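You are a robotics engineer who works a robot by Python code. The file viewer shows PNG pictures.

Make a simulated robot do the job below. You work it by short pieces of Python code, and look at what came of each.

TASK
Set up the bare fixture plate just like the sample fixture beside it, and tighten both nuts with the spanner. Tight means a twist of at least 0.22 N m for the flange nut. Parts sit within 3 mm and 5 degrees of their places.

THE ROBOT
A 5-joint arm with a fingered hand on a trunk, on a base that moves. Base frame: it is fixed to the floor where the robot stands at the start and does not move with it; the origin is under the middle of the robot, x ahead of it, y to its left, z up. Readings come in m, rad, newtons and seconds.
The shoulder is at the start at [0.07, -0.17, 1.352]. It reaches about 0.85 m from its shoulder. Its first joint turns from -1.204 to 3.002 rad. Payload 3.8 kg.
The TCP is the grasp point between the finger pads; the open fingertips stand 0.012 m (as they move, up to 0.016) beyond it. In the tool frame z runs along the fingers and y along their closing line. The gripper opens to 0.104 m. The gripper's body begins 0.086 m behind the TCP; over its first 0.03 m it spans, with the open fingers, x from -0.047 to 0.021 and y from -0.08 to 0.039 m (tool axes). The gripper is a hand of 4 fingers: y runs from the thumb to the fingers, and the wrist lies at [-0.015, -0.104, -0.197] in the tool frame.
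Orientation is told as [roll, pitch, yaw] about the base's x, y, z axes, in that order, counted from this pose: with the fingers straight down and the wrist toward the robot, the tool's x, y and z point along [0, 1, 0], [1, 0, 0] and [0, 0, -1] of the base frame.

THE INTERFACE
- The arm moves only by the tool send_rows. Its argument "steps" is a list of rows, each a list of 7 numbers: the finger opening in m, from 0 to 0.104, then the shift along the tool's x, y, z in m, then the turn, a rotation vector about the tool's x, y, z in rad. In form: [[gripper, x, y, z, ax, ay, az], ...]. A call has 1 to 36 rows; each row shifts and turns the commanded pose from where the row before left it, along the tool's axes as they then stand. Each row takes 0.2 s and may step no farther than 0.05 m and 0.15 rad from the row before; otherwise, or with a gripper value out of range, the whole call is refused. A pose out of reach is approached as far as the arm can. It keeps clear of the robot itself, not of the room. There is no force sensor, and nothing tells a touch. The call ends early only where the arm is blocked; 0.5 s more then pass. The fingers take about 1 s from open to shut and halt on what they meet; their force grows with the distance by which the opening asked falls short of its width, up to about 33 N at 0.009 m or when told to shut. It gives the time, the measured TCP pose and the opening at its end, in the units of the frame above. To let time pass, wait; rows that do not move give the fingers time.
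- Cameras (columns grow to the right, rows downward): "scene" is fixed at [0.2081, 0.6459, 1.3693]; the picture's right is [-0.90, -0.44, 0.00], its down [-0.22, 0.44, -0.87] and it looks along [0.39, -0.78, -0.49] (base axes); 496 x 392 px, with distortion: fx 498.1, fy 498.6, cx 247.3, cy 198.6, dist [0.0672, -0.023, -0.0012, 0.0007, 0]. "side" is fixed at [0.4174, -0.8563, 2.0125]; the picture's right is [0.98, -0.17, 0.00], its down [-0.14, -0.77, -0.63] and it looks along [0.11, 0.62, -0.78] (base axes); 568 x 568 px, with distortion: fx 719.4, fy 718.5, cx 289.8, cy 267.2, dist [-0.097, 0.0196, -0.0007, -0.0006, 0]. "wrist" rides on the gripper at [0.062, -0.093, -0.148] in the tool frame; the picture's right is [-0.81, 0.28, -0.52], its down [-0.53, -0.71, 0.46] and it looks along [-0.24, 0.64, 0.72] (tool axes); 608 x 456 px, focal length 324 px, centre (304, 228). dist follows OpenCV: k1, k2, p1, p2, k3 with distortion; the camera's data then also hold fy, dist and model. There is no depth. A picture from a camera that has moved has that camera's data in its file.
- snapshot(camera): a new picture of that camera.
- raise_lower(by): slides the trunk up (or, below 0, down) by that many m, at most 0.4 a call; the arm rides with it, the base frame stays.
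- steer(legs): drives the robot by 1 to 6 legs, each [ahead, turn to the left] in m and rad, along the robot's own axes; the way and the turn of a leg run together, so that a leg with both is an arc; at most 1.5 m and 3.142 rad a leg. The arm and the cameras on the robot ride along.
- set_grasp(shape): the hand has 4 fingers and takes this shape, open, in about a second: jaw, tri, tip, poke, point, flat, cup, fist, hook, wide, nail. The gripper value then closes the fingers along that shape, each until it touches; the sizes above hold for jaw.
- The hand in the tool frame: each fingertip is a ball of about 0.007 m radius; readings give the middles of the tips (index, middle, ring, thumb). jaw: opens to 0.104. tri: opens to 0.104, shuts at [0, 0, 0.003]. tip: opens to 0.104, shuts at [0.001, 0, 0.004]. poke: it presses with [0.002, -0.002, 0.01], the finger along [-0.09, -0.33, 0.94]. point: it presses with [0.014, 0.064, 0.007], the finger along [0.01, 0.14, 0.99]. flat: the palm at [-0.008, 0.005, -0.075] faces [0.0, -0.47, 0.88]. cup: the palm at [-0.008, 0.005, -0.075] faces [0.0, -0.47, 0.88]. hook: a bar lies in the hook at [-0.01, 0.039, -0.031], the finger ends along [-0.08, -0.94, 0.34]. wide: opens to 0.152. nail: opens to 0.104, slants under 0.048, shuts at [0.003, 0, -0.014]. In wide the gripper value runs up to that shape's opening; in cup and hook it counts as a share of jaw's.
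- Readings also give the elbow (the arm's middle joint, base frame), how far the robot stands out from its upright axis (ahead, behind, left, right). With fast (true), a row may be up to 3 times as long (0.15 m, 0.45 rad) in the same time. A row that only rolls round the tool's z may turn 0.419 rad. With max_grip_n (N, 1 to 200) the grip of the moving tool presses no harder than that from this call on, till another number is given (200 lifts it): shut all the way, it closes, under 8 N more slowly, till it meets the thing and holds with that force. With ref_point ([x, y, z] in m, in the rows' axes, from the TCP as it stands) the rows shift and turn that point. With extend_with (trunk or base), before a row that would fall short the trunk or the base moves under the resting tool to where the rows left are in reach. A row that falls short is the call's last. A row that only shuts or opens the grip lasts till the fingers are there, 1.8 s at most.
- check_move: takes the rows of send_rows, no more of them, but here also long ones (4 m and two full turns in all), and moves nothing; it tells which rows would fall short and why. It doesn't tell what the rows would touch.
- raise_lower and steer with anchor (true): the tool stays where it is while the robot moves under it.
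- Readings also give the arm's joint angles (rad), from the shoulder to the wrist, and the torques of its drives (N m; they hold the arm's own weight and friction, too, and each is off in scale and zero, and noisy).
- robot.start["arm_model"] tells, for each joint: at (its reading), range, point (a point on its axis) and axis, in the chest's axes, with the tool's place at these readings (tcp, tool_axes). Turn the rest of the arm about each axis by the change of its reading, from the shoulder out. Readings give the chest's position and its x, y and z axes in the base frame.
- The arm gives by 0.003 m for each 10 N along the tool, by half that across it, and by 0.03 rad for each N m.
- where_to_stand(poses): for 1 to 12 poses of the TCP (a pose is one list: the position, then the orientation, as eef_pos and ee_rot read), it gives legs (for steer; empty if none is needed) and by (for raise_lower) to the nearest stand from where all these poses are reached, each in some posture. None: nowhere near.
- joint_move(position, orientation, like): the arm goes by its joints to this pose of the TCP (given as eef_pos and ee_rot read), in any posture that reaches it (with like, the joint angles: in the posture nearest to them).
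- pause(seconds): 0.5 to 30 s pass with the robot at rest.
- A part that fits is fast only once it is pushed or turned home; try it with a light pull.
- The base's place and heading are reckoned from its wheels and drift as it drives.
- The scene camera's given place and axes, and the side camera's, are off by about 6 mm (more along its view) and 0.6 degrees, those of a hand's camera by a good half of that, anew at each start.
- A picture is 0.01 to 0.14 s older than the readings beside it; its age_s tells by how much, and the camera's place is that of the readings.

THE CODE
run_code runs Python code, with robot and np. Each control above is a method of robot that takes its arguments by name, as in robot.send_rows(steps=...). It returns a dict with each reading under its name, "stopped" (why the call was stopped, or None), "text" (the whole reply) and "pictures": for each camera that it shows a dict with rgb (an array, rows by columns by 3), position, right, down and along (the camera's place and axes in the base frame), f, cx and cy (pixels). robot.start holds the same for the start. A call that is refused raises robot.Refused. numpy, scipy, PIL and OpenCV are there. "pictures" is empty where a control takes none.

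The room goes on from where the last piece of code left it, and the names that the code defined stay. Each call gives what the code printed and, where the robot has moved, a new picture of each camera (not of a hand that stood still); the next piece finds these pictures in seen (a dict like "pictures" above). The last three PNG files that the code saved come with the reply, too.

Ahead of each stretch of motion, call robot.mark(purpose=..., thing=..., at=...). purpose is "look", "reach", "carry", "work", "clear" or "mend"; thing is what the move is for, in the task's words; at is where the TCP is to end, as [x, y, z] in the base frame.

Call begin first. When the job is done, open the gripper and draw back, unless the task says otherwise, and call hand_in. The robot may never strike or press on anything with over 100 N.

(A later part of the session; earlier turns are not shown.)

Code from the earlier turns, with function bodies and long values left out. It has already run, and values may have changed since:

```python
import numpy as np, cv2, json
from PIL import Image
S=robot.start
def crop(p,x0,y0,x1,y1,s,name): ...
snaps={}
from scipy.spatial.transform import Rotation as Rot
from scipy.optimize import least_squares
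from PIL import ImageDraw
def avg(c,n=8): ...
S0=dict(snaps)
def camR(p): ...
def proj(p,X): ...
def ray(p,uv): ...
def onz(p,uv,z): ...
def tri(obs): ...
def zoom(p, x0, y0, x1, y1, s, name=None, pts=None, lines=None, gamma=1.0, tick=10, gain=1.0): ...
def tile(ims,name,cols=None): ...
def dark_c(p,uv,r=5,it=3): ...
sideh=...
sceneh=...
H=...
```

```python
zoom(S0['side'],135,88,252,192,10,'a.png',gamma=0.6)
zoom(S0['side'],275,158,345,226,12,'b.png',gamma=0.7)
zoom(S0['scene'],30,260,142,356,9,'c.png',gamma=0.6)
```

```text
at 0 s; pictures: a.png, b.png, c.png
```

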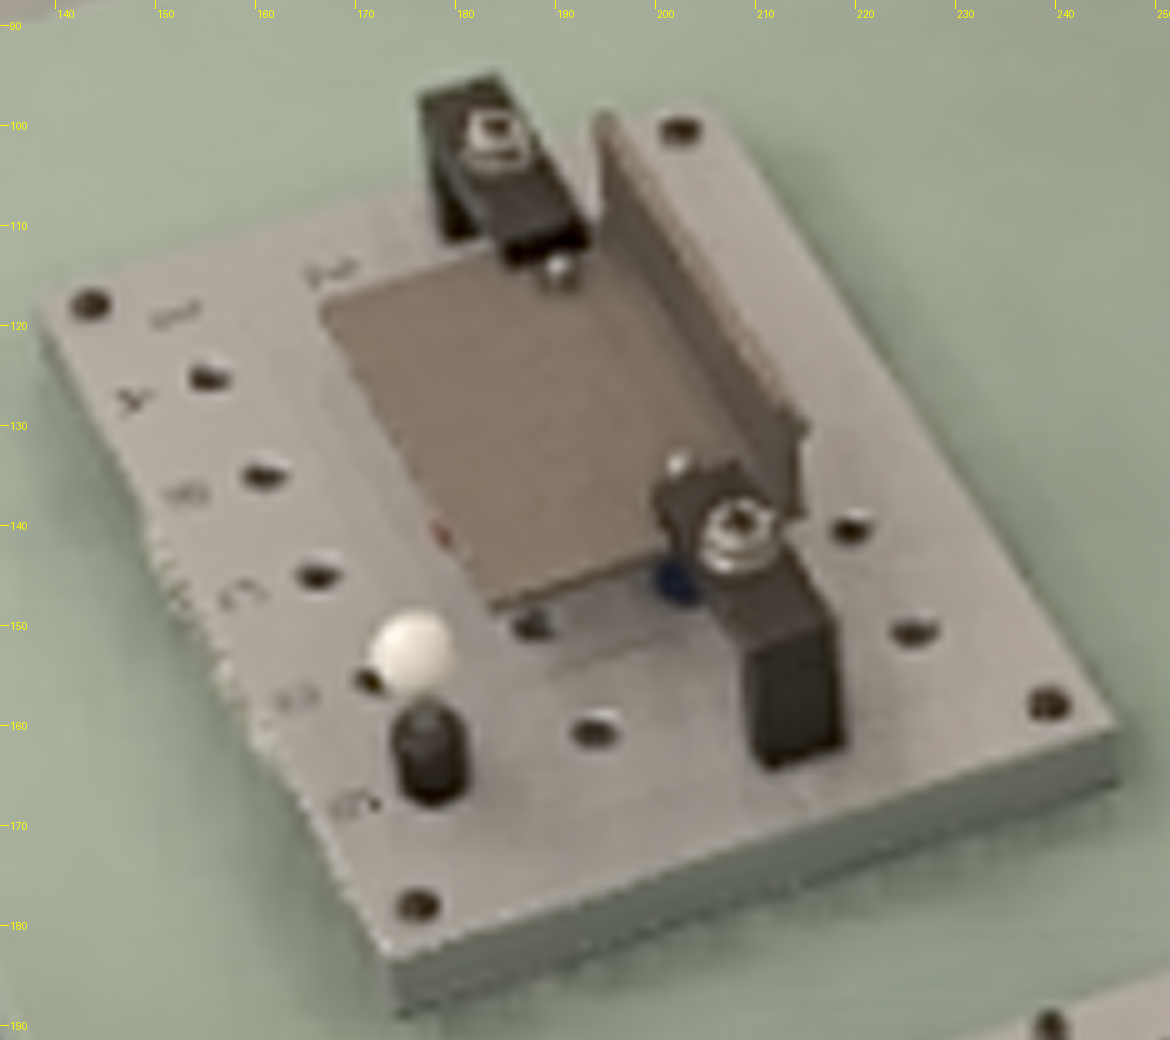

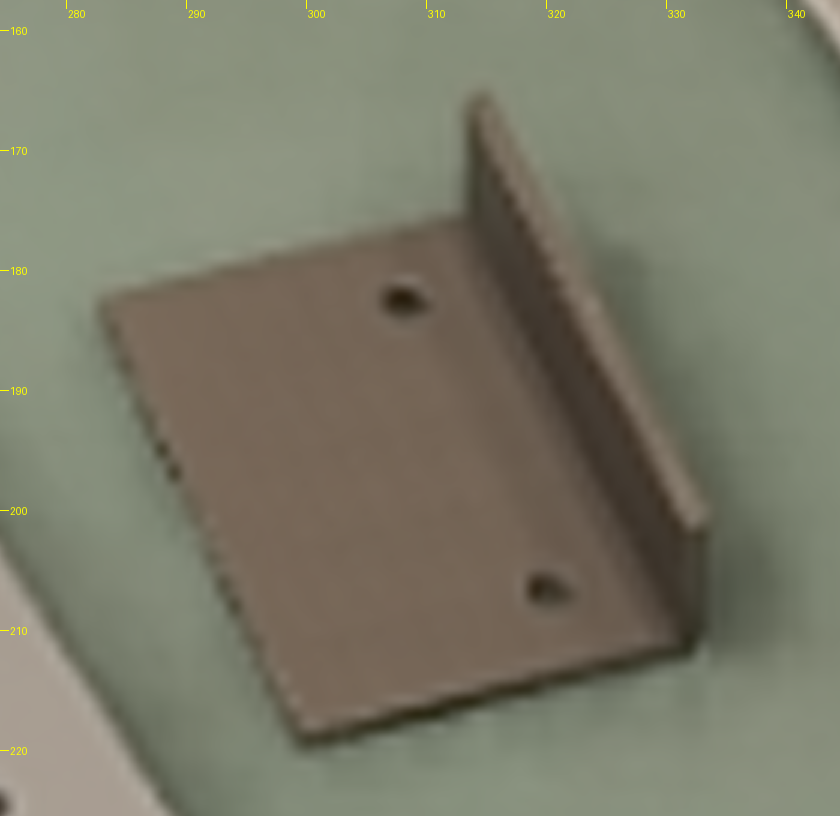

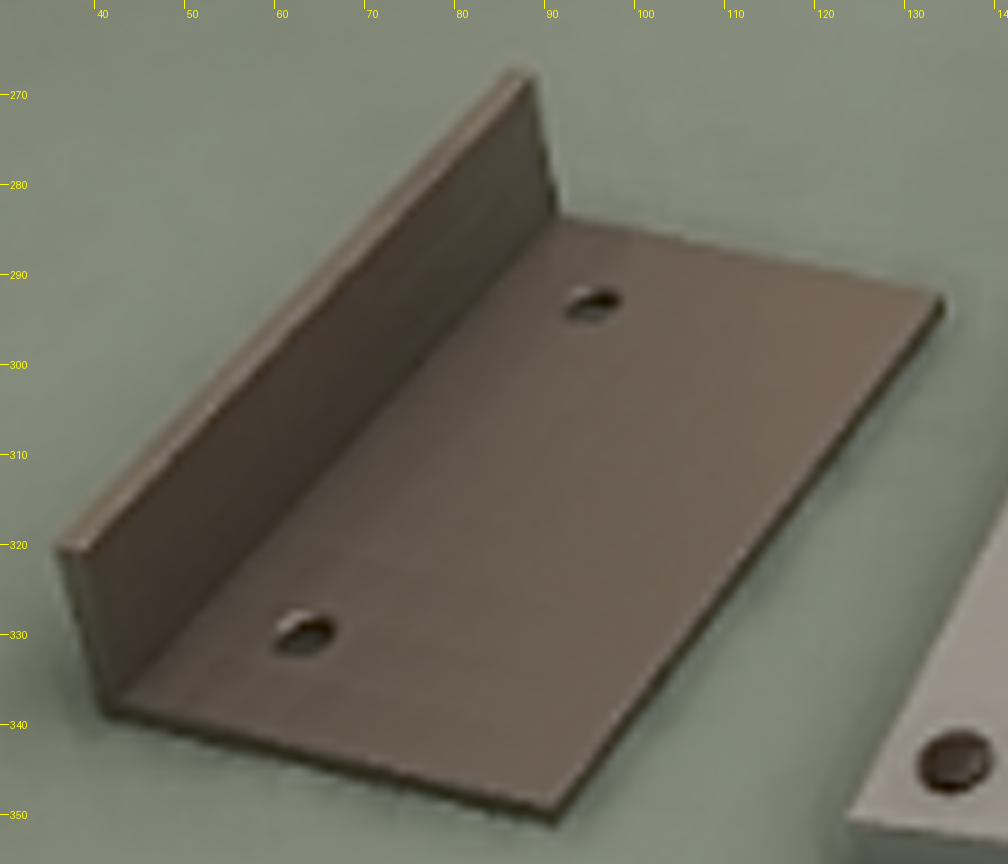

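```python
def uz(x0,y0,s): return lambda X,Y: np.array([X/s+x0-.5,Y/s+y0-.5])
a=uz(272,288,9); b=uz(175,140,11); a2=uz(275,158,12); b2=uz(30,260,9); w2=uz(0,0,5)
F={'ball':{'side':a(816,249),'scene':b(286,341)},
'red':{'side':a(932,479),'scene':b(359,288)},
'b1tip':{'side':a(691,80),'scene':b(217,481)},
'b1':{'side':a(690,110),'scene':b(217,547)},
'b2tip':{'side':a(1066,640),'scene':b(416,121),'wrist':w2(274,62)},
'b2':{'side':a(1061,672),'scene':b(417,177),'wrist':w2(279,116)},
'rk1':{'side':a(555,133),'scene':b(302,737)},
'rk2':{'side':a(1012,858),'scene':b(541,252),'wrist':w2(360,323)},
'rk3':{'side':a(1189,783),'wrist':w2(435,232)},
'rk2b':{'side':a(1007,905),'wrist':w2(360,397)},
'c1h':{'side':a(238,320),'scene':b(833,611)},
'c1a':{'side':a(82,337),'scene':b(1005,652)},
'c1b':{'side':a(125,410),'scene':b(1021,598)},
'c1c':{'side':a(392,305),'scene':b(668,572)},
'c1d':{'side':a(347,230),'scene':b(648,628)},
'c2h':{'side':a(390,573),'scene':b(891,430)},
'c2a':{'side':a(226,595),'scene':b(1055,468)},
'c2b':{'side':a(275,678),'scene':b(1067,420)},
'c2c':{'side':a(548,560),'scene':b(740,395)},
'c2d':{'side':a(497,482),'scene':b(716,445)},
'wb1':{'side':a(236,193),'scene':b(700,752)},
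'wb2':{'side':a(295,173),'scene':b(617,745)},
'brA':{'side':a2(98,298),'scene':b2(556,812)},
'brE':{'side':a2(300,735),'scene':b2(943,297)},
'brwA':{'side':a2(480,93),'scene':b2(72,548)},
'brwE':{'side':a2(697,518),'scene':b2(521,70)},
'brhA':{'side':a2(404,297),'scene':b2(305,632)},
'brhE':{'side':a2(548,587),'scene':b2(593,302)},
'nut1':{'side':(338.4,251),'scene':(141.6,243.7)},
'nut2':{'side':(467.4,440.3),'scene':(206.8,138.1),'wrist':(219.9,98.6)},
'stA':{'side':(239.5,189.8),'scene':(184.4,300.2)},
'stE':{'side':(270.8,240.6),'scene':(212.1,233.2)},
}
R0=np.array([[0,1,0],[1,0,0],[0,0,-1.]]).T
def Rof(rpy): return Rot.from_euler('xyz',rpy).as_matrix()@R0
def rpyof(R): return Rot.from_matrix(R@R0.T).as_euler('xyz')
def adj(p,d):
    q=dict(p); R=Rot.from_rotvec(d[3:6]).as_matrix()@camR(p)
    q['position']=np.array(p['position'])+d[:3]; q['right'],q['down'],q['along']=R.T; return q
def grid(k): return np.array([(int(k[1])-1)*0.04,-'ABCDE'.index(k[0])*0.04])
def platept(pl,xy,h=0):
    c,s=np.cos(pl[3]),np.sin(pl[3]); return np.array([pl[0]+c*xy[0]-s*xy[1],pl[1]+s*xy[0]+c*xy[1],pl[2]+h])
hk=[k for k in sideh if k[0] in 'ABCDE']
names=list(F)
X0=np.array([tri([(S0[c],uv) for c,uv in F[k].items()])[0] for k in names])
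thumb=np.array(S['eef_pos'])+Rof(S['ee_rot'])@np.array(S['fingertips'][3])
def res(x):
    C={c:adj(S0[c],x[6*i:6*i+6]) for i,c in enumerate(['side','scene','wrist'])}
    r=[x[0:3]/.005,x[3:6]/.008,x[6:9]/.005,x[9:12]/.008,x[12:15]/.0025,x[15:18]/.004]
    pl=x[18:22]; G=np.array([platept(pl,grid(k)) for k in hk])
    for i,c in enumerate(['side','scene']):
        r.append((proj(C[c],G)+x[22+2*i:24+2*i]-np.array([H[c][k] for k in hk])).ravel()/0.1)
    r.append(x[22:26]/0.3)
    X=x[26:].reshape(-1,3)
    for k,Xk in zip(names,X):
        for c,uv in F[k].items(): r.append((proj(C[c],Xk)[0]-uv)/0.4)
    D=dict(zip(names,X))
    for k1,k2 in [('b1','b2'),('b1','red'),('nut1','nut2'),('rk1','rk2'),('rk2','rk3'),('c1h','c2h'),('stA','stE'),('brA','brE'),('b1tip','b2tip')]: r.append([(D[k1][2]-D[k2][2])/0.0002])
    r.append((proj(C['scene'],thumb)[0]-(371.4,74.5))/0.7)
    return np.concatenate(r)
x0=np.r_[np.zeros(18),0.427,0.205,0.88,0.285,np.zeros(4),X0.ravel()]
sol=least_squares(res,x0,x_scale=0.001); x=sol.x
print(sol.cost,len(sol.fun)); print(x[:18].reshape(3,6)); print(x[18:26])
CAL={c:x[6*i:6*i+6] for i,c in enumerate(['side','scene'])}
PL=x[18:22].copy(); D=dict(zip(names,x[26:].reshape(-1,3)))
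for k in names: print(k,D[k])
cov=np.linalg.inv(sol.jac.T@sol.jac); print(np.sqrt(np.diag(cov))[18:22])
Cs=adj(S0['side'],CAL['side']); Cc=adj(S0['scene'],CAL['scene'])
```

```text
21.328600409541412 241
[[ 0.0008 -0.0011  0.0015 -0.0002 -0.0055  0.0065]
 [-0.002   0.0068 -0.0074  0.0099  0.0003 -0.0085]
 [-0.0014 -0.0013 -0.0001 -0.0014 -0.0002 -0.0005]]
[ 0.4243  0.2149  0.868   0.2815 -0.0572  0.0268 -0.0569 -0.001 ]
ball [ 0.6875 -0.1187  0.9087]
red [ 0.7016 -0.1692  0.894 ]
b1tip [ 0.6723 -0.0696  0.9063]
b1 [ 0.6728 -0.0686  0.894 ]
b2tip [ 0.7159 -0.2183  0.9063]
b2 [ 0.7165 -0.2183  0.894 ]
rk1 [ 0.6479 -0.0528  0.8691]
rk2 [ 0.7031 -0.2451  0.869 ]
rk3 [ 0.7415 -0.2346  0.869 ]
rk2b [ 0.7036 -0.2449  0.8486]
c1h [ 0.5683 -0.1029  0.8885]
c1a [ 0.5351 -0.1021  0.889 ]
c1b [ 0.5408 -0.1215  0.8885]
c1c [ 0.6012 -0.104   0.8879]
c1d [ 0.5951 -0.0839  0.8884]
c2h [ 0.5881 -0.1695  0.8885]
c2a [ 0.5543 -0.169   0.8883]
c2b [ 0.5608 -0.1894  0.8872]
c2c [ 0.6206 -0.1714  0.8878]
c2d [ 0.6146 -0.1509  0.8879]
wb1 [ 0.5749 -0.0639  0.8791]
wb2 [ 0.5888 -0.0604  0.8787]
brA [0.6062 0.3103 0.8529]
brE [0.625  0.1925 0.8529]
brwA [0.6818 0.3214 0.8843]
brwE [0.6998 0.2045 0.8852]
brhA [0.6643 0.2995 0.8549]
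brhE [0.6765 0.2203 0.8547]
nut1 [0.6893 0.0853 0.8565]
nut2 [ 0.822  -0.3753  0.8565]
stA [0.5015 0.2367 0.9192]
stE [0.5459 0.0835 0.9192]
[0.0024 0.0024 0.0016 0.0031]
at 0 s; pictures: none, as the robot has not moved
```

```python
s3=uz(135,88,10)
smp={'A1':(208,380),'B1':(263,477),'C1':(317,577),'E2':(595,733),'D4':(851,531),'E4':(913,634),'D2':(533,627)}
smp={k:dark_c(S0['side'],s3(*v),3) for k,v in smp.items()}
f=lambda q:(proj(Cs,[platept([q[0],q[1],PL[2],q[2]],grid(k)) for k in smp])-np.array(list(smp.values()))).ravel()
so=least_squares(f,[0.3,0.5,0.28]); print(so.x,so.fun)
SP=np.array([so.x[0],so.x[1],PL[2],so.x[2]])
def circ(c,r,n=24): t=np.linspace(0,2*np.pi,n+1); return np.array(c)+r*np.c_[np.cos(t),np.sin(t),0*t]
def toplate(pl,X):
    c,s=np.cos(pl[3]),np.sin(pl[3]); d=np.array(X)-pl[:3]; return np.array([c*d[0]+s*d[1],-s*d[0]+c*d[1],d[2]])
L=[]
for k in ['B3','D3','C2']: L.append(proj(Cs,circ(platept(SP,grid(k)),0.011)))
L.append(proj(Cs,circ(platept(SP,grid('E1')),0.009)))
pts=[proj(Cs,platept(SP,grid(k),h))[0] for k,h in [('B3',.037),('D3',.037),('E1',.04),('A3',.051),('E3',.051)]]
zoom(S0['side'],135,88,252,192,10,'a.png',gamma=0.6,lines=L,pts=pts)
for nm,uv,h in [('clA1',(418,95),.039),('clA2',(497,73),.039),('clA3',(590,222),.039),('clA4',(503,245),.039),('clE1',(652,485),.039),('clE2',(738,460),.039),('clE3',(836,622),.039),('clE4',(745,648),.039),('footE',(765,772),0),('footE2',(847,748),0),('brA',(320,308),.029),('brE',(490,603),.029),('wallA',(603,112),.060),('wallE',(798,425),.060)]:
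    print(nm,toplate(SP,onz(Cs,s3(*uv),PL[2]+h)[0]))
for nm,uv in [('open',(321.3,128.2)),('ring',(351.9,165.4)),('mid',(337.5,147.5))]: print(nm,onz(Cs,uv,0.853))
for uv in [(96,103),(313,548),(324,40),(567,421)]: print(onz(Cs,uv,0.849))
print(robot.where_to_stand.__doc__, [m for m in dir(robot) if not m.startswith('_')])
```

```text
[0.3295 0.5422 0.2814] [ 0.0954 -0.0845 -0.0844 -0.1999  0.0202 -0.2092  0.1085 -0.1278 -0.1469 -0.1573 -0.101  -0.15    0.1069  0.9231]
clA1 [0.071  0.0333 0.039 ]
clA2 [0.0915 0.033  0.039 ]
clA3 [ 0.0916 -0.0313  0.039 ]
clA4 [ 0.0697 -0.0303  0.039 ]
clE1 [ 0.0704 -0.1278  0.039 ]
clE2 [ 0.0917 -0.1283  0.039 ]
clE3 [ 0.0911 -0.1903  0.039 ]
clE4 [ 0.0692 -0.1895  0.039 ]
footE [ 0.0708 -0.1895  0.    ]
footE2 [ 0.091  -0.1902  0.    ]
brA [ 0.025  -0.0213  0.029 ]
brE [ 0.0251 -0.1389  0.029 ]
wallA [ 0.1018 -0.019   0.06  ]
wallE [ 0.1011 -0.1464  0.06  ]
open [[0.7314 0.4825 0.853 ]]
ring [[0.7761 0.3401 0.853 ]]
mid [[0.7559 0.4067 0.853 ]]
[[0.1804 0.6816 0.849 ]]
[[ 0.5214 -0.5105  0.849 ]]
[[0.8151 0.861  0.849 ]]
[[ 1.0159 -0.3693  0.849 ]]
None ['Refused', 'start']
at 0 s; pictures: a.png
```

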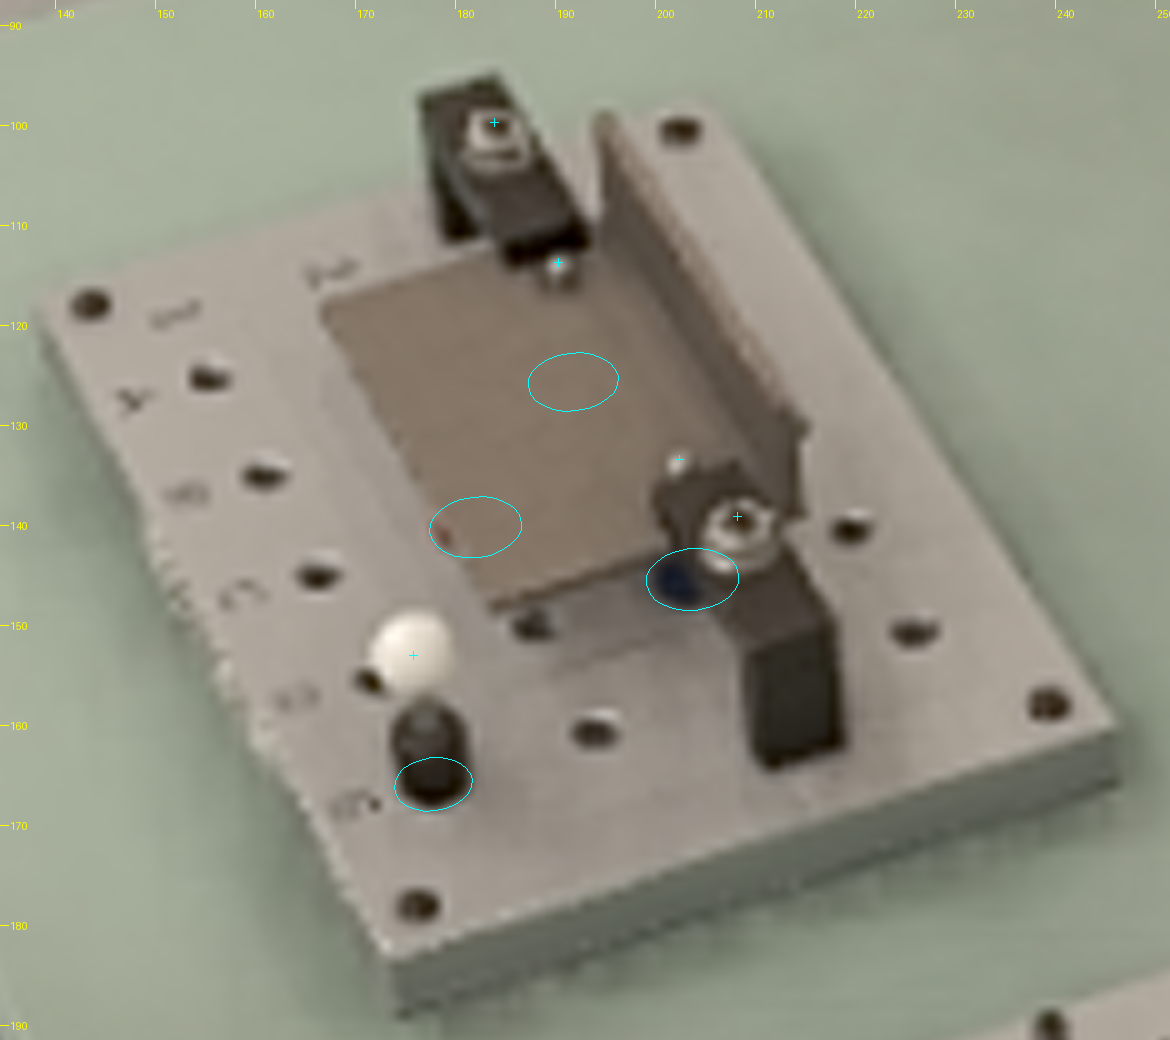

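```python
AM=S['arm_model']; JI=[0,1,3,5,6]
AT=np.array(AM['at'])[JI]; RNG=np.array(AM['range'])[JI]; PT=np.array(AM['point'])[JI]; AX=np.array(AM['axis'])[JI]; AX/=np.linalg.norm(AX,axis=1,keepdims=True)
TCP0=np.array(AM['tcp']); TR0=Rot.from_matrix(np.array(AM['tool_axes']).T).as_matrix()
def rodr(a,t):
    K=np.array([[0,-a[2],a[1]],[a[2],0,-a[0]],[-a[1],a[0],0]]); return np.eye(3)+np.sin(t)*K+(1-np.cos(t))*K@K
def Rz(t): c,s=np.cos(t),np.sin(t); return np.array([[c,-s,0],[s,c,0],[0,0,1.]])
def fk(q,h,base=(0,0,0),full=False):
    R=Rz(base[2]); t=np.array([base[0],base[1],h]); pts=[];axs=[]
    for i in range(5):
        pts.append(R@PT[i]+t); axs.append(R@AX[i])
        Ri=rodr(AX[i],q[i]-AT[i]); t=t+R@(PT[i]-Ri@PT[i]); R=R@Ri
    if full: return R@TCP0+t,R@TR0,np.array(pts),np.array(axs)
    return R@TCP0+t,R@TR0
HR=(1.3523-0.805,1.3523+0.135)
def jac(q,h,base):
    p,R,pts,axs=fk(q,h,base,True); J=np.zeros((6,6))
    J[:3,:5]=np.cross(axs,p-pts).T; J[3:,:5]=axs.T; J[2,5]=1
    return p,R,J
def ik(p,R,base=(0,0,0),x0=None,hfix=None,it=60):
    x=np.r_[AT,1.35] if x0 is None else np.array(x0,float)
    lo=np.r_[RNG[:,0],HR[0]]; hi=np.r_[RNG[:,1],HR[1]]
    if hfix is not None: x[5]=hfix
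    W=np.array([1,1,1,.2,.2,.2])
    for _ in range(it):
        p1,R1,J=jac(x[:5],x[5],base)
        e=np.r_[p-p1,Rot.from_matrix(R@R1.T).as_rotvec()]*W; J=J*W[:,None]
        if hfix is not None: J[:,5]=0
        if np.linalg.norm(e)<1e-6: break
        d=np.linalg.solve(J.T@J+1e-6*np.eye(6),J.T@e)
        act=((x<=lo)&(d<0))|((x>=hi)&(d>0))
        if act.any():
            J[:,act]=0; d=np.linalg.solve(J.T@J+1e-6*np.eye(6),J.T@e)
        m=np.abs(d).max()
        if m>0.3: d*=0.3/m
        x=np.clip(x+d,lo,hi)
        if m<1e-6: break
    return x,np.linalg.norm(e)
def Ryaw(y): return Rz(y)@R0
rng=np.random.default_rng(0)
def iks(p,R,base=(0,0,0),n=8):
    out=[]
    for i in range(n):
        x0=None if i==0 else np.r_[rng.uniform(RNG[:,0],RNG[:,1]),rng.uniform(1.0,1.48)]
        x,e=ik(p,R,base,x0)
        if e<1e-4 and not any(np.abs(x-o).max()<0.01 for o in out): out.append(x)
    return out
for nm,p in [('b1',[0.6728,-0.0686,0.885]),('C3',platept(PL,grid('C3'),0.02))]:
    print(nm,p)
    for yd in range(-90,121,15):
        print(yd,[o.round(2) for o in iks(np.array(p),Ryaw(np.radians(yd)))])
```

```text
b1 [0.6728, -0.0686, 0.885]
-90 []
-75 []
-60 []
-45 []
-30 []
-15 []
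0 []
15 []
30 []
45 []
60 []
75 []
90 []
105 []
120 []
C3 [0.5234 0.1603 0.888 ]
-90 []
-75 []
-60 []
-45 []
-30 []
-15 []
0 []
15 []
30 []
45 []
60 []
75 []
90 []
105 []
120 []
at 0 s; pictures: none, as the robot has not moved
```

```python
print(fk(AT,1.3523)[0], ik(np.array([0.5126,-0.5218,1.0275]),R0))
print(fk(AT,0,full=True)[2])
print(robot.where_to_stand(poses=[[0.6728,-0.0686,0.885,0,0,0]])['text'])
print(robot.where_to_stand(poses=[[0.6728,-0.0686,0.885,0,0,0],[0.5234,0.1603,0.888,0,0,0]])['text'])
# enumerate surface: given q1,q2 -> plane normal; need roll axis in plane
import matplotlib; matplotlib.use('Agg'); import matplotlib.pyplot as plt
rollT=TR0.T@AX[4]; print(rollT)
def surf(yaw,R=None):
    R=Ryaw(yaw) if R is None else R; a=R@rollT; out=[]
    for q1 in np.linspace(RNG[0,0],RNG[0,1],120):
        R1=rodr(AX[0],q1-AT[0]); b=R1@AX[1]; n=np.cross(b,a)
        if np.linalg.norm(n)<1e-3: continue
        n/=np.linalg.norm(n)
        for sg in (1,-1):
            n0=R1@AX[2]; q2=AT[1]+np.arctan2(np.cross(n0,sg*n)@b,n0@(sg*n))
            q2=(q2+np.pi)%(2*np.pi)-np.pi
            if not RNG[1,0]<=q2<=RNG[1,1]: continue
            R2=R1@rodr(AX[1],q2-AT[1]); nn=sg*n; a0=R2@AX[4]
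            s=np.arctan2(np.cross(a0,a)@nn,a0@a)
            R4=R2@rodr(AX[2],s); Rr=R4.T@R@TR0.T; q7=AT[4]+Rot.from_matrix(Rr).as_rotvec()@AX[4]; q7=(q7+np.pi)%(2*np.pi)-np.pi
            if abs(q7)>3.0: continue
            for q4 in np.linspace(0.1,2.5,25):
                q6=AT[3]+s-(q4-AT[2]); q6=(q6+np.pi)%(2*np.pi)-np.pi
                if abs(q6)>2.0: continue
                q=np.array([q1,q2,q4,q6,q7]); p,_=fk(q,0); h=0.89-p[2]
                if HR[0]<h<HR[1]: out.append(np.r_[p[:2],h,q])
    return np.array(out)
fig,axs=plt.subplots(3,4,figsize=(16,12))
for ax,yd in zip(axs.ravel(),[-90,-60,-40,-20,-10,0,10,20,40,60,90,120]):
    o=surf(np.radians(yd))
    if len(o): sc=ax.scatter(o[:,0],o[:,1],c=o[:,2],s=6,vmin=0.7,vmax=1.5,cmap='jet')
    ax.set_title(str(yd)); ax.set_xlim(-.2,1); ax.set_ylim(-1,.5); ax.grid(); ax.set_aspect(1)
plt.colorbar(sc); plt.tight_layout(); plt.savefig('a.png',dpi=80); plt.close()
```

```text
[ 0.5127 -0.5203  1.0287] (array([-0.9249,  2.0567,  1.4043,  0.1667,  2.0568,  1.3507]), np.float64(3.0361268415069894e-10))
[[ 0.0699 -0.1     0.0001]
 [ 0.0699 -0.1692  0.0001]
 [ 0.2147 -0.4692  0.0722]
 [ 0.4082 -0.5353 -0.1264]
 [ 0.4413 -0.5353 -0.1703]]
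legs: [[0.0, 0.262]]
by: -0.1
legs: None
by: None
Traceback (most recent call last):
  File "code10", line 7, in <module>
    import matplotlib; matplotlib.use('Agg'); import matplotlib.pyplot as plt
    ^^^^^^^^^^^^^^^^^
ModuleNotFoundError: No module named 'matplotlib'
at 0 s; pictures: scene, wrist, side
```

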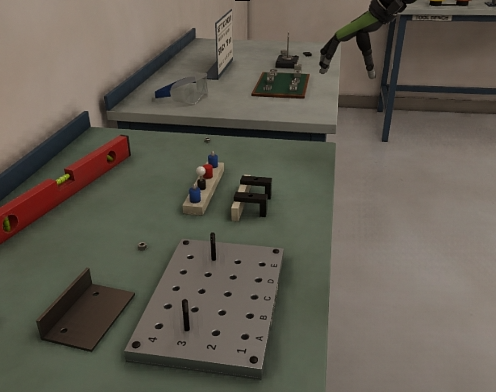

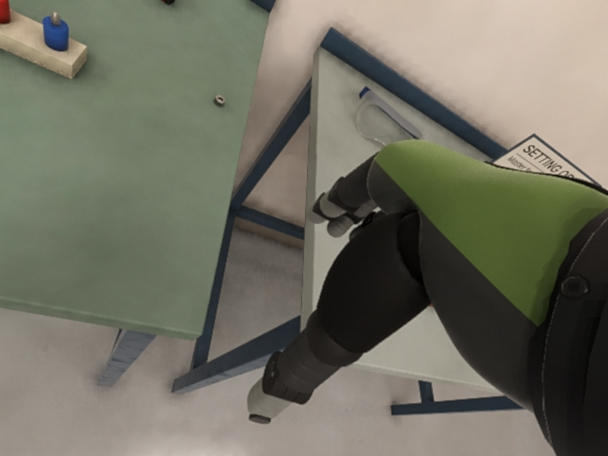

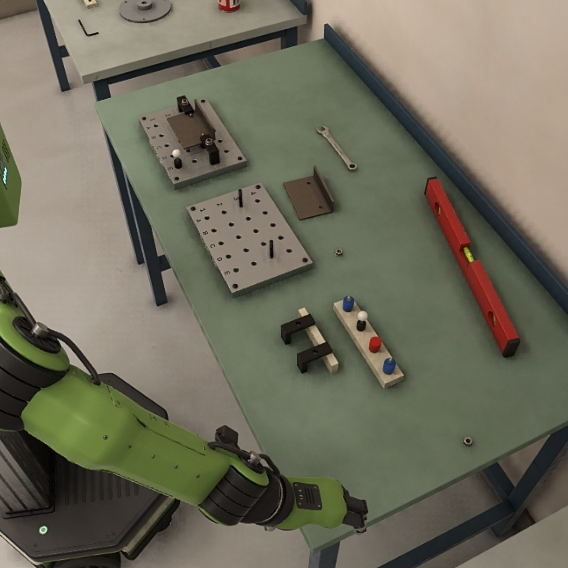

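```python
rollT=TR0.T@AX[4]; print(rollT)
def surf(yaw,R=None,n1=140,n4=30,z=0.89):
    R=Ryaw(yaw) if R is None else R; a=R@rollT; out=[]
    for q1 in np.linspace(RNG[0,0],RNG[0,1],n1):
        R1=rodr(AX[0],q1-AT[0]); b=R1@AX[1]; n=np.cross(b,a)
        if np.linalg.norm(n)<1e-3: continue
        n/=np.linalg.norm(n)
        for sg in (1,-1):
            n0=R1@AX[2]; q2=AT[1]+np.arctan2(np.cross(n0,sg*n)@b,n0@(sg*n))
            q2=(q2+np.pi)%(2*np.pi)-np.pi
            if not RNG[1,0]<=q2<=RNG[1,1]: continue
            R2=R1@rodr(AX[1],q2-AT[1]); nn=sg*n; a0=R2@AX[4]
            s=np.arctan2(np.cross(a0,a)@nn,a0@a)
            R4=R2@rodr(AX[2],s); Rr=R4.T@R@TR0.T; q7=AT[4]+Rot.from_matrix(Rr).as_rotvec()@AX[4]; q7=(q7+np.pi)%(2*np.pi)-np.pi
            if abs(q7)>3.0: continue
            for q4 in np.linspace(0.1,2.5,n4):
                q6=AT[3]+s-(q4-AT[2]); q6=(q6+np.pi)%(2*np.pi)-np.pi
                if abs(q6)>2.0: continue
                q=np.array([q1,q2,q4,q6,q7]); p,_=fk(q,0); h=z-p[2]
                if HR[0]<h<HR[1]: out.append(np.r_[p[:2],h,q])
    return np.array(out)
def plotxy(o,title,sz=390):
    im=Image.new('RGB',(sz,sz),'white'); d=ImageDraw.Draw(im)
    T=lambda x,y:((x+0.3)/1.3*sz,(0.4-y)/1.3*sz)
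    for g in np.arange(-1,1.1,0.2):
        d.line([T(g,-1),T(g,1)],fill='#ccc' if abs(g)>.01 else 'black'); d.line([T(-1,g),T(1,g)],fill='#ccc' if abs(g)>.01 else 'black')
    for r in o:
        c=cv2.applyColorMap(np.uint8([[np.clip((r[2]-0.7)/0.8,0,1)*255]]),cv2.COLORMAP_JET)[0,0][::-1]
        X,Y=T(r[0],r[1]); d.ellipse([X-1.5,Y-1.5,X+1.5,Y+1.5],fill=tuple(int(k) for k in c))
    d.text((5,5),title,fill='black'); return im
tile([plotxy(surf(np.radians(yd)),str(yd)) for yd in [-90,-60,-40,-20,-10,0,10,20,40,60,90,120]],'a.png',4)
```

```text
[-0.      0.6018  0.7986]
at 0 s; pictures: a.png
```

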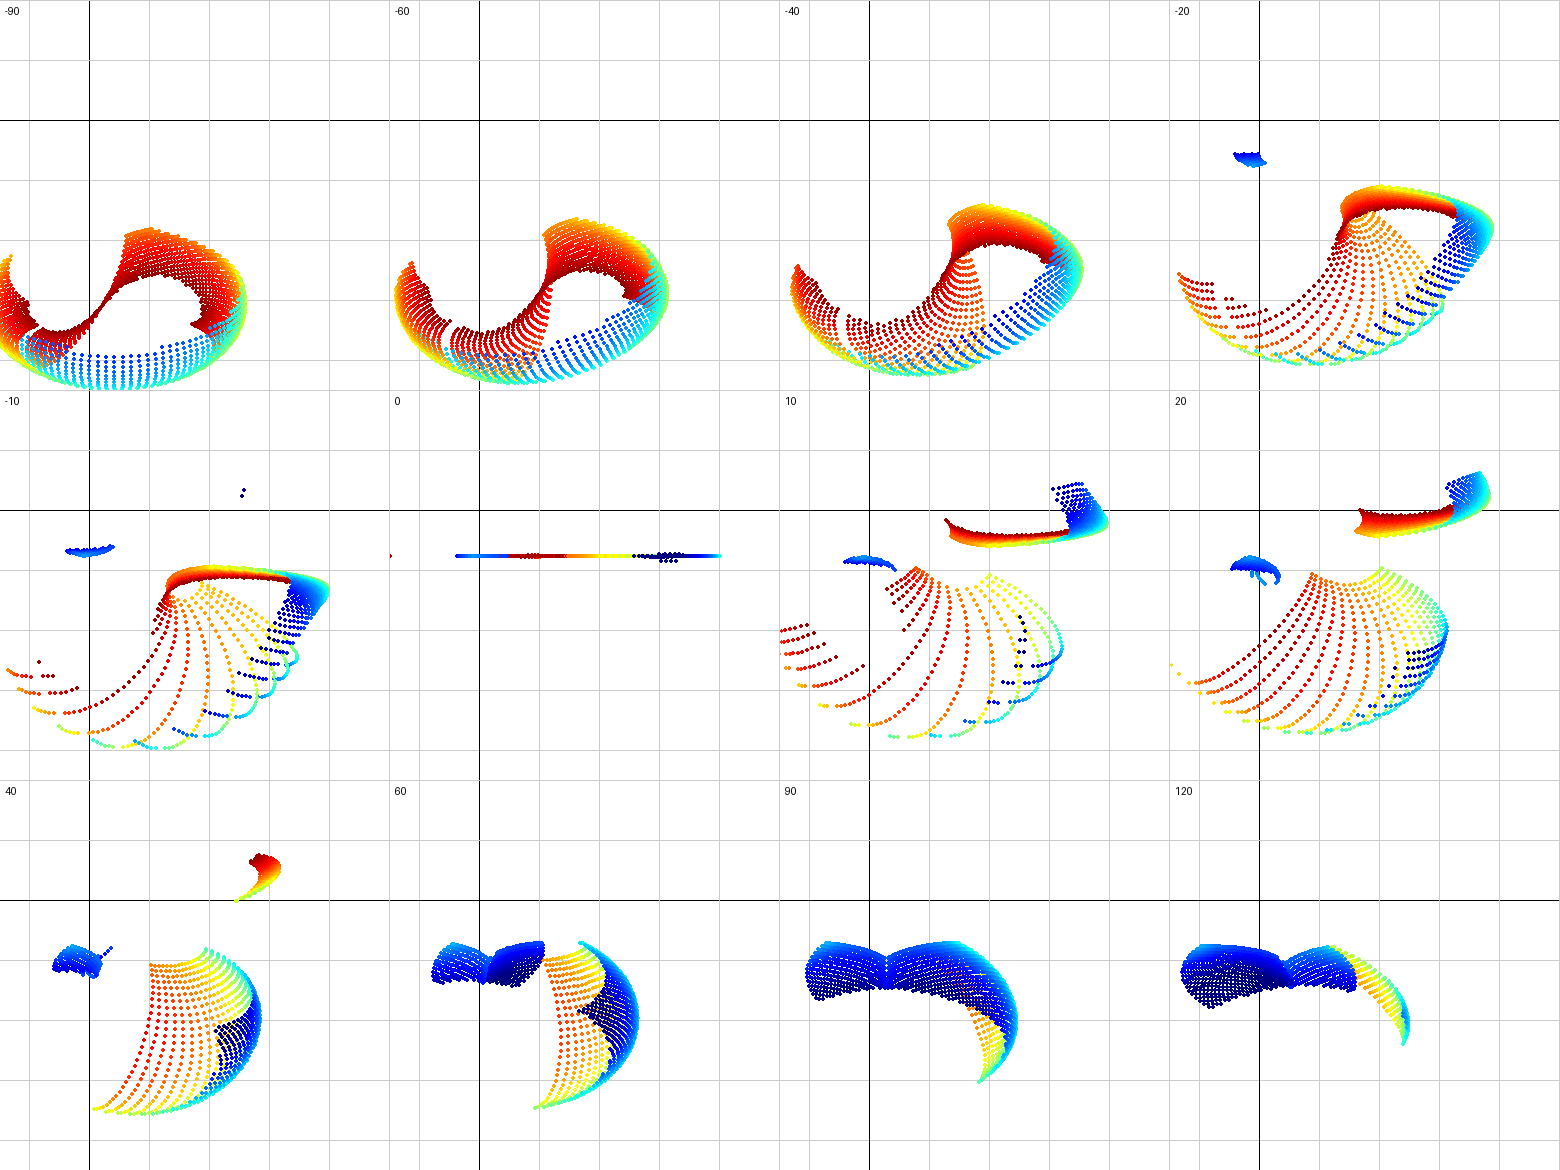

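```python
p0=np.array(S['eef_pos'])
def t(rows):
    r=robot.check_move(steps=rows); print(rows if len(rows)<3 else (len(rows),rows[0]),'->',r['text'].replace('\n',' | '))
for dz in [0.02,0.05,0.1,0.2,-0.05,-0.1,-0.13]:
    t([[0.1,0,0,dz,0,0,0]])
t([[0.1,0,0,0.01,0,0,0]]*30)
for yw in [0.2,0.5,0.8,-0.2,-0.5]:
    print(ik(p0,Ryaw(yw))); t([[0.1,0,0,0,0,0,-yw]])
for dy in [-0.05,-0.1,-0.2,-0.3]:
    print(ik(p0+[dy,0,0],R0)); t([[0.1,0,dy,0,0,0,0]])
```

```text
the trunk moved by -0.05 m; with extend_with the robot looks for a place from which the rows are in reach) | fingertips at the last pose, as now bent (base frame): [[0.571, -0.515, 0.975], [0.572, -0.532, 0.974], [0.572, -0.549, 0.978], [0.454, -0.521, 0.976]]
[[0.1, 0, 0, 0.1, 0, 0, 0]] -> would fall short: row 1 (row 1: the arm can't take that pose from this posture; short by 0.098 m and 0.0 rad; the last pose is in reach with the trunk moved by -0.1 m; with extend_with the robot looks for a place from which the rows are in reach) | fingertips at the last pose, as now bent (base frame): [[0.571, -0.515, 0.925], [0.572, -0.532, 0.924], [0.572, -0.549, 0.928], [0.454, -0.521, 0.926]]
[[0.1, 0, 0, 0.2, 0, 0, 0]] -> would fall short: row 1 (row 1: the arm can't take that pose from this posture; short by 0.198 m and 0.0 rad; the last pose is in reach with the trunk moved by -0.2 m; with extend_with the robot looks for a place from which the rows are in reach) | fingertips at the last pose, as now bent (base frame): [[0.571, -0.515, 0.825], [0.572, -0.532, 0.824], [0.572, -0.549, 0.828], [0.454, -0.521, 0.826]]
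[[0.1, 0, 0, -0.05, 0, 0, 0]] -> would fall short: row 1 (row 1: the arm can't take that pose from this posture; short by 0.05 m and 0.0 rad; the last pose is in reach with the trunk moved by 0.05 m; with extend_with the robot looks for a place from which the rows are in reach) | fingertips at the last pose, as now bent (base frame): [[0.571, -0.515, 1.075], [0.572, -0.532, 1.074], [0.572, -0.549, 1.078], [0.454, -0.521, 1.076]]
[[0.1, 0, 0, -0.1, 0, 0, 0]] -> would fall short: row 1 (row 1: the arm can't take that pose from this posture; short by 0.1 m and 0.0 rad; the last pose is in reach with the trunk moved by 0.1 m; with extend_with the robot looks for a place from which the rows are in reach) | fingertips at the last pose, as now bent (base frame): [[0.571, -0.515, 1.125], [0.572, -0.532, 1.124], [0.572, -0.549, 1.128], [0.454, -0.521, 1.126]]
[[0.1, 0, 0, -0.13, 0, 0, 0]] -> would fall short: row 1 (row 1: the arm can't take that pose from this posture; short by 0.129 m and 0.0 rad; no clear posture reaches the last pose from here; it does with the base -0.1 m ahead and 0.0 to the left; with extend_with the robot looks for a place from which the rows are in reach) | fingertips at the last pose, as now bent (base frame): [[0.571, -0.515, 1.155], [0.572, -0.532, 1.154], [0.572, -0.549, 1.158], [0.454, -0.521, 1.156]]
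(30, [0.1, 0, 0, 0.01, 0, 0, 0]) -> would fall short: row 1, 2, 3, 4, 5, 6, 7, 8, 9, 10, 11, 12, 13, 14, 15, 16, 17, 18, 19, 20, 21, 22, 23, 24, 25, 26, 27, 28, 29, 30 (row 1: the arm can't take that pose from this posture; short by 0.008 m and 0.0 rad; the last pose is in reach with the trunk moved by -0.3 m; with extend_with the robot looks for a place from which the rows are in reach) | fingertips at the last pose, as now bent (base frame): [[0.571, -0.515, 0.725], [0.572, -0.532, 0.724], [0.572, -0.549, 0.728], [0.454, -0.521, 0.726]]
(array([-0.8731,  2.0429,  1.3307,  0.375 ,  1.8862,  1.3255]), np.float64(1.3551873014160912e-08))
[[0.1, 0, 0, 0, 0, 0, -0.2]] -> would fall short: row 1 (row 1: the arm can't take that pose from this posture; short by 0.001 m and 0.192 rad; no clear posture reaches the last pose from here; with extend_with the robot looks for a place from which the rows are in reach) | fingertips at the last pose, as now bent (base frame): [[0.568, -0.503, 1.025], [0.573, -0.52, 1.024], [0.576, -0.536, 1.028], [0.455, -0.532, 1.026]]
(array([-0.8205,  2.0721,  1.1827,  0.7235,  1.6853,  1.2745]), np.float64(7.96449788079405e-09))
[[0.1, 0, 0, 0, 0, 0, -0.5]] -> would fall short: row 1 (row 1: the arm can't take that pose from this posture; short by 0.001 m and 0.471 rad; no clear posture reaches the last pose from here; with extend_with the robot looks for a place from which the rows are in reach) | fingertips at the last pose, as now bent (base frame): [[0.561, -0.488, 1.025], [0.57, -0.502, 1.024], [0.578, -0.517, 1.028], [0.461, -0.549, 1.026]]
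(array([-0.7542,  2.1699,  0.9412,  1.1799,  1.5581,  1.1718]), np.float64(4.0364792240576306e-07))
[[0.1, 0, 0, 0, 0, 0, -0.8]] -> would fall short: row 1 (row 1: the arm can't take that pose from this posture; short by 0.001 m and 0.785 rad; the last pose is in reach with the trunk moved by -0.3 m; with extend_with the robot looks for a place from which the rows are in reach) | fingertips at the last pose, as now bent (base frame): [[0.549, -0.475, 1.025], [0.562, -0.486, 1.024], [0.574, -0.498, 1.028], [0.472, -0.563, 1.026]]
(array([-1.0056,  2.1034,  1.453 , -0.0212,  2.2683,  1.3749]), np.float64(1.7978464474734574e-08))
[[0.1, 0, 0, 0, 0, 0, 0.2]] -> would fall short: row 1 (row 1: the arm can't take that pose from this posture; short by 0.001 m and 0.192 rad; the last pose is in reach with the trunk moved by -0.5 m; with extend_with the robot looks for a place from which the rows are in reach) | fingertips at the last pose, as now bent (base frame): [[0.571, -0.526, 1.025], [0.568, -0.543, 1.024], [0.565, -0.56, 1.028], [0.455, -0.509, 1.026]]
(array([-1.1519,  2.1924,  1.4784, -0.2402,  2.6227,  1.4107]), np.float64(0.008048430616819986))
[[0.1, 0, 0, 0, 0, 0, 0.5]] -> would fall short: row 1 (row 1: the arm can't take that pose from this posture; short by 0.002 m and 0.471 rad; no clear posture reaches the last pose from here; it does with the tool turned by [0.07, -0.244, 0.0] rad about the base axes; with extend_with the robot looks for a place from which the rows are in reach) | fingertips at the last pose, as now bent (base frame): [[0.566, -0.543, 1.025], [0.559, -0.559, 1.024], [0.551, -0.574, 1.028], [0.461, -0.492, 1.026]]
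(array([-0.925 ,  1.9034,  1.5008,  0.0701,  1.9035,  1.3959]), np.float64(1.3315045882503214e-08))
[[0.1, 0, -0.05, 0, 0, 0, 0]] -> would fall short: row 1 (row 1: the arm can't take that pose from this posture; short by 0.049 m and 0.0 rad; no clear posture reaches the last pose from here; with extend_with the robot looks for a place from which the rows are in reach) | fingertips at the last pose, as now bent (base frame): [[0.521, -0.515, 1.025], [0.522, -0.532, 1.024], [0.522, -0.549, 1.028], [0.404, -0.521, 1.026]]
(array([-0.925 ,  1.7394,  1.5576,  0.0133,  1.7396,  1.4366]), np.float64(1.2921460719983426e-10))
[[0.1, 0, -0.1, 0, 0, 0, 0]] -> would fall short: row 1 (row 1: the arm can't take that pose from this posture; short by 0.099 m and 0.0 rad; no clear posture reaches the last pose from here; it does with the base -0.1 m ahead and 0.0 to the left; with extend_with the robot looks for a place from which the rows are in reach) | fingertips at the last pose, as now bent (base frame): [[0.471, -0.515, 1.025], [0.472, -0.532, 1.024], [0.472, -0.549, 1.028], [0.354, -0.521, 1.026]]
(array([-0.953 ,  1.48  ,  1.5463,  0.0461,  1.4822,  1.4873]), np.float64(0.018294419902985234))
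[[0.1, 0, -0.2, 0, 0, 0, 0]] -> would fall short: row 1 (row 1: the arm can't take that pose from this posture; short by 0.199 m and 0.0 rad; no clear posture reaches the last pose from here; it does with the base -0.2 m ahead and 0.0 to the left; with extend_with the robot looks for a place from which the rows are in reach) | fingertips at the last pose, as now bent (base frame): [[0.371, -0.515, 1.025], [0.372, -0.532, 1.024], [0.372, -0.549, 1.028], [0.254, -0.521, 1.026]]
(array([-1.0405,  1.368 ,  1.3683,  0.3609,  1.3808,  1.4873]), np.float64(0.062219394027319484))
[[0.1, 0, -0.3, 0, 0, 0, 0]] -> would fall short: row 1 (row 1: the arm can't take that pose from this posture; short by 0.299 m and 0.0 rad; no clear posture reaches the last pose from here; it does with the base -0.3 m ahead and 0.0 to the left; with extend_with the robot looks for a place from which the rows are in reach) | fingertips at the last pose, as now bent (base frame): [[0.271, -0.515, 1.025], [0.272, -0.532, 1.024], [0.272, -0.549, 1.028], [0.154, -0.521, 1.026]]
at 0 s; pictures: scene, wrist, side
```

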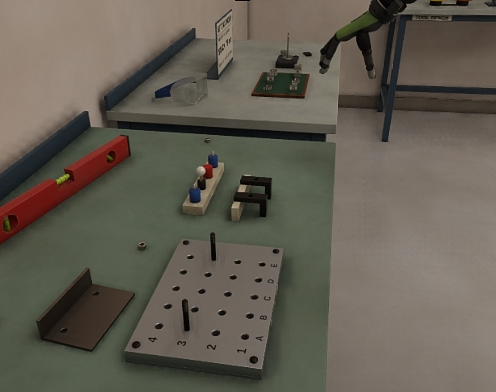

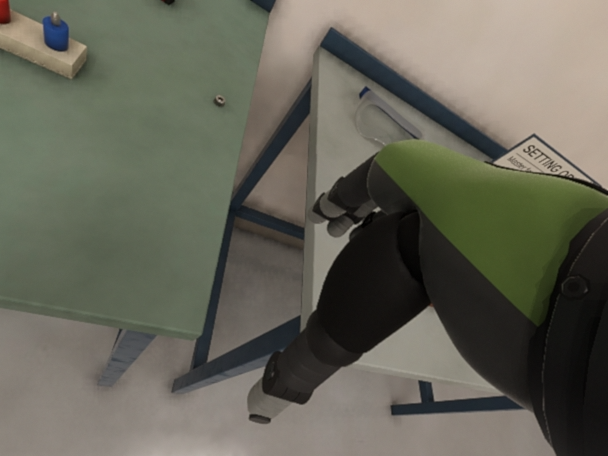

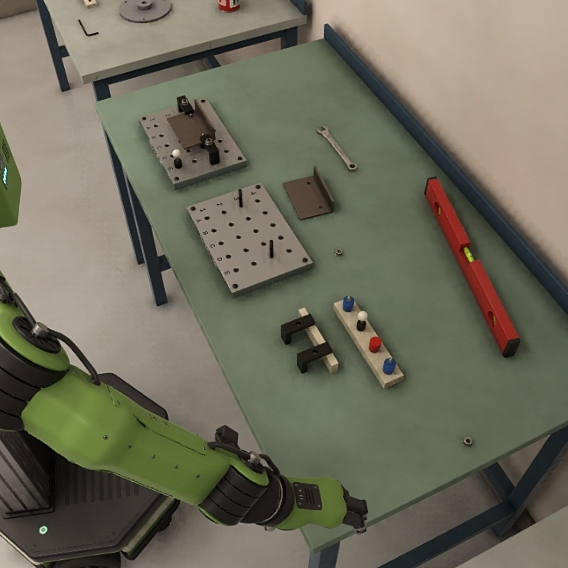

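```python
import time
def short(rows):
    r=robot.check_move(steps=[list(map(float,s)) for s in rows]); return r
r=short([[0.1,0,0,0.001,0,0,0]]); print(r)
for dz in [0.002,0.003,0.004,0.006,-0.002,-0.003,-0.004,-0.006]:
    print(dz,short([[0.1,0,0,dz,0,0,0]])['text'][:150])
for a in [0.01,0.02,0.03,0.05,-0.01,-0.02,-0.03,-0.05]:
    print(a,short([[0.1,0,0,0,a,0,0]])['text'][:120],'|',short([[0.1,0,0,0,0,0,a]])['text'][:120])
def rows_from(poses,p,R,g):
    out=[]
    for i,(p1,R1) in enumerate(poses):
        gi=g[i] if hasattr(g,'__len__') else g
        out.append([float(gi)]+list(map(float,R.T@(p1-p)))+list(map(float,Rot.from_matrix(R.T@R1).as_rotvec()))); p,R=p1,R1
    return out
qa=AT; qb=np.array([0.2,0.3,1.5,0.0,0.3])
pa,Ra=fk(qa,1.3523)
poses=[fk(qa+(qb-qa)*s,1.3523) for s in np.linspace(0,1,31)[1:]]
print(poses[-1]); print(short(rows_from(poses,pa,Ra,0.1))['text'])
pts=proj(Cs,[[0,0,0.0],[0,0,0.2],[0,0,0.85],[0,0,1.35],[0.07,-0.17,1.352],[0.2167,-0.4697,1.4245]]); print(pts)
zoom(S0['side'],0,100,260,568,2.5,'a.png',gamma=0.6,tick=20,lines=[proj(Cs,circ([0,0,0.15],0.3)),proj(Cs,circ([0,0,0.85],0.1))],pts=pts)
zoom(S0['scene'],165,222,235,338,10,'b.png',gamma=0.5)
```

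```text
{'stopped': None, 'text': 'every row is in reach\nfingertips at the last pose, as now bent (base frame): [[0.571, -0.515, 1.024], [0.572, -0.532, 1.023], [0.572, -0.549, 1.027], [0.454, -0.521, 1.025]]', 'every row is in reach': '', 'fingertips at the last pose, as now bent (base frame)': [[0.571, -0.515, 1.024], [0.572, -0.532, 1.023], [0.572, -0.549, 1.027], [0.454, -0.521, 1.025]], 'pictures': {}}
0.002 every row is in reach
fingertips at the last pose, as now bent (base frame): [[0.571, -0.515, 1.023], [0.572, -0.532, 1.022], [0.572, -0.549, 1.026], 
0.003 every row is in reach
fingertips at the last pose, as now bent (base frame): [[0.571, -0.515, 1.022], [0.572, -0.532, 1.021], [0.572, -0.549, 1.025], 
0.004 every row is in reach
fingertips at the last pose, as now bent (base frame): [[0.571, -0.515, 1.021], [0.572, -0.532, 1.02], [0.572, -0.549, 1.024], [
0.006 would fall short: row 1 (row 1: the arm can't take that pose from this posture; short by 0.004 m and 0.0 rad; no clear posture reaches the last pose f
-0.002 every row is in reach
fingertips at the last pose, as now bent (base frame): [[0.571, -0.515, 1.027], [0.572, -0.532, 1.026], [0.572, -0.549, 1.03], [
-0.003 every row is in reach
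fingertips at the last pose, as now bent (base frame): [[0.571, -0.515, 1.028], [0.572, -0.532, 1.027], [0.572, -0.549, 1.031], 
-0.004 every row is in reach
fingertips at the last pose, as now bent (base frame): [[0.571, -0.515, 1.029], [0.572, -0.532, 1.028], [0.572, -0.549, 1.032], 
-0.006 would fall short: row 1 (row 1: the arm can't take that pose from this posture; short by 0.005 m and 0.0 rad; no clear posture reaches the last pose f
0.01 every row is in reach
fingertips at the last pose, as now bent (base frame): [[0.571, -0.515, 1.025], [0.572, -0.532, 1. | every row is in reach
fingertips at the last pose, as now bent (base frame): [[0.571, -0.515, 1.025], [0.572, -0.532, 1.
0.02 every row is in reach
fingertips at the last pose, as now bent (base frame): [[0.571, -0.515, 1.024], [0.572, -0.532, 1. | every row is in reach
fingertips at the last pose, as now bent (base frame): [[0.571, -0.516, 1.025], [0.571, -0.533, 1.
0.03 every row is in reach
fingertips at the last pose, as now bent (base frame): [[0.571, -0.515, 1.024], [0.572, -0.532, 1. | every row is in reach
fingertips at the last pose, as now bent (base frame): [[0.571, -0.516, 1.025], [0.571, -0.533, 1.
0.05 every row is in reach
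fingertips at the last pose, as now bent (base frame): [[0.57, -0.515, 1.023], [0.571, -0.532, 1.0 | every row is in reach
fingertips at the last pose, as now bent (base frame): [[0.571, -0.518, 1.025], [0.571, -0.535, 1.
-0.01 every row is in reach
fingertips at the last pose, as now bent (base frame): [[0.571, -0.515, 1.026], [0.572, -0.532, 1. | every row is in reach
fingertips at the last pose, as now bent (base frame): [[0.571, -0.514, 1.025], [0.572, -0.531, 1.
-0.02 every row is in reach
fingertips at the last pose, as now bent (base frame): [[0.571, -0.515, 1.027], [0.572, -0.532, 1. | every row is in reach
fingertips at the last pose, as now bent (base frame): [[0.571, -0.513, 1.025], [0.572, -0.53, 1.0
-0.03 every row is in reach
fingertips at the last pose, as now bent (base frame): [[0.571, -0.515, 1.027], [0.572, -0.532, 1. | every row is in reach
fingertips at the last pose, as now bent (base frame): [[0.57, -0.513, 1.025], [0.572, -0.53, 1.02
-0.05 every row is in reach
fingertips at the last pose, as now bent (base frame): [[0.571, -0.515, 1.028], [0.572, -0.532, 1. | every row is in reach
fingertips at the last pose, as now bent (base frame): [[0.57, -0.512, 1.025], [0.572, -0.529, 1.0
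(array([ 0.6713, -0.2738,  1.044 ]), array([[ 0.0205,  0.4909,  0.871 ],
       [ 0.9998, -0.0128, -0.0163],
       [ 0.0032,  0.8711, -0.4911]]))
every row is in reach
fingertips at the last pose, as now bent (base frame): [[0.703, -0.269, 1.093], [0.704, -0.286, 1.093], [0.7, -0.303, 1.095], [0.644, -0.274, 0.992]]
[[  94.3351  492.7799]
 [  78.4586  464.885 ]
 [   3.2838  329.8055]
 [-100.4431  134.7663]
 [ -70.1489  213.0567]
 [  10.5296  368.3335]]
at 0 s; pictures: scene, wrist, side, a.png, b.png
```

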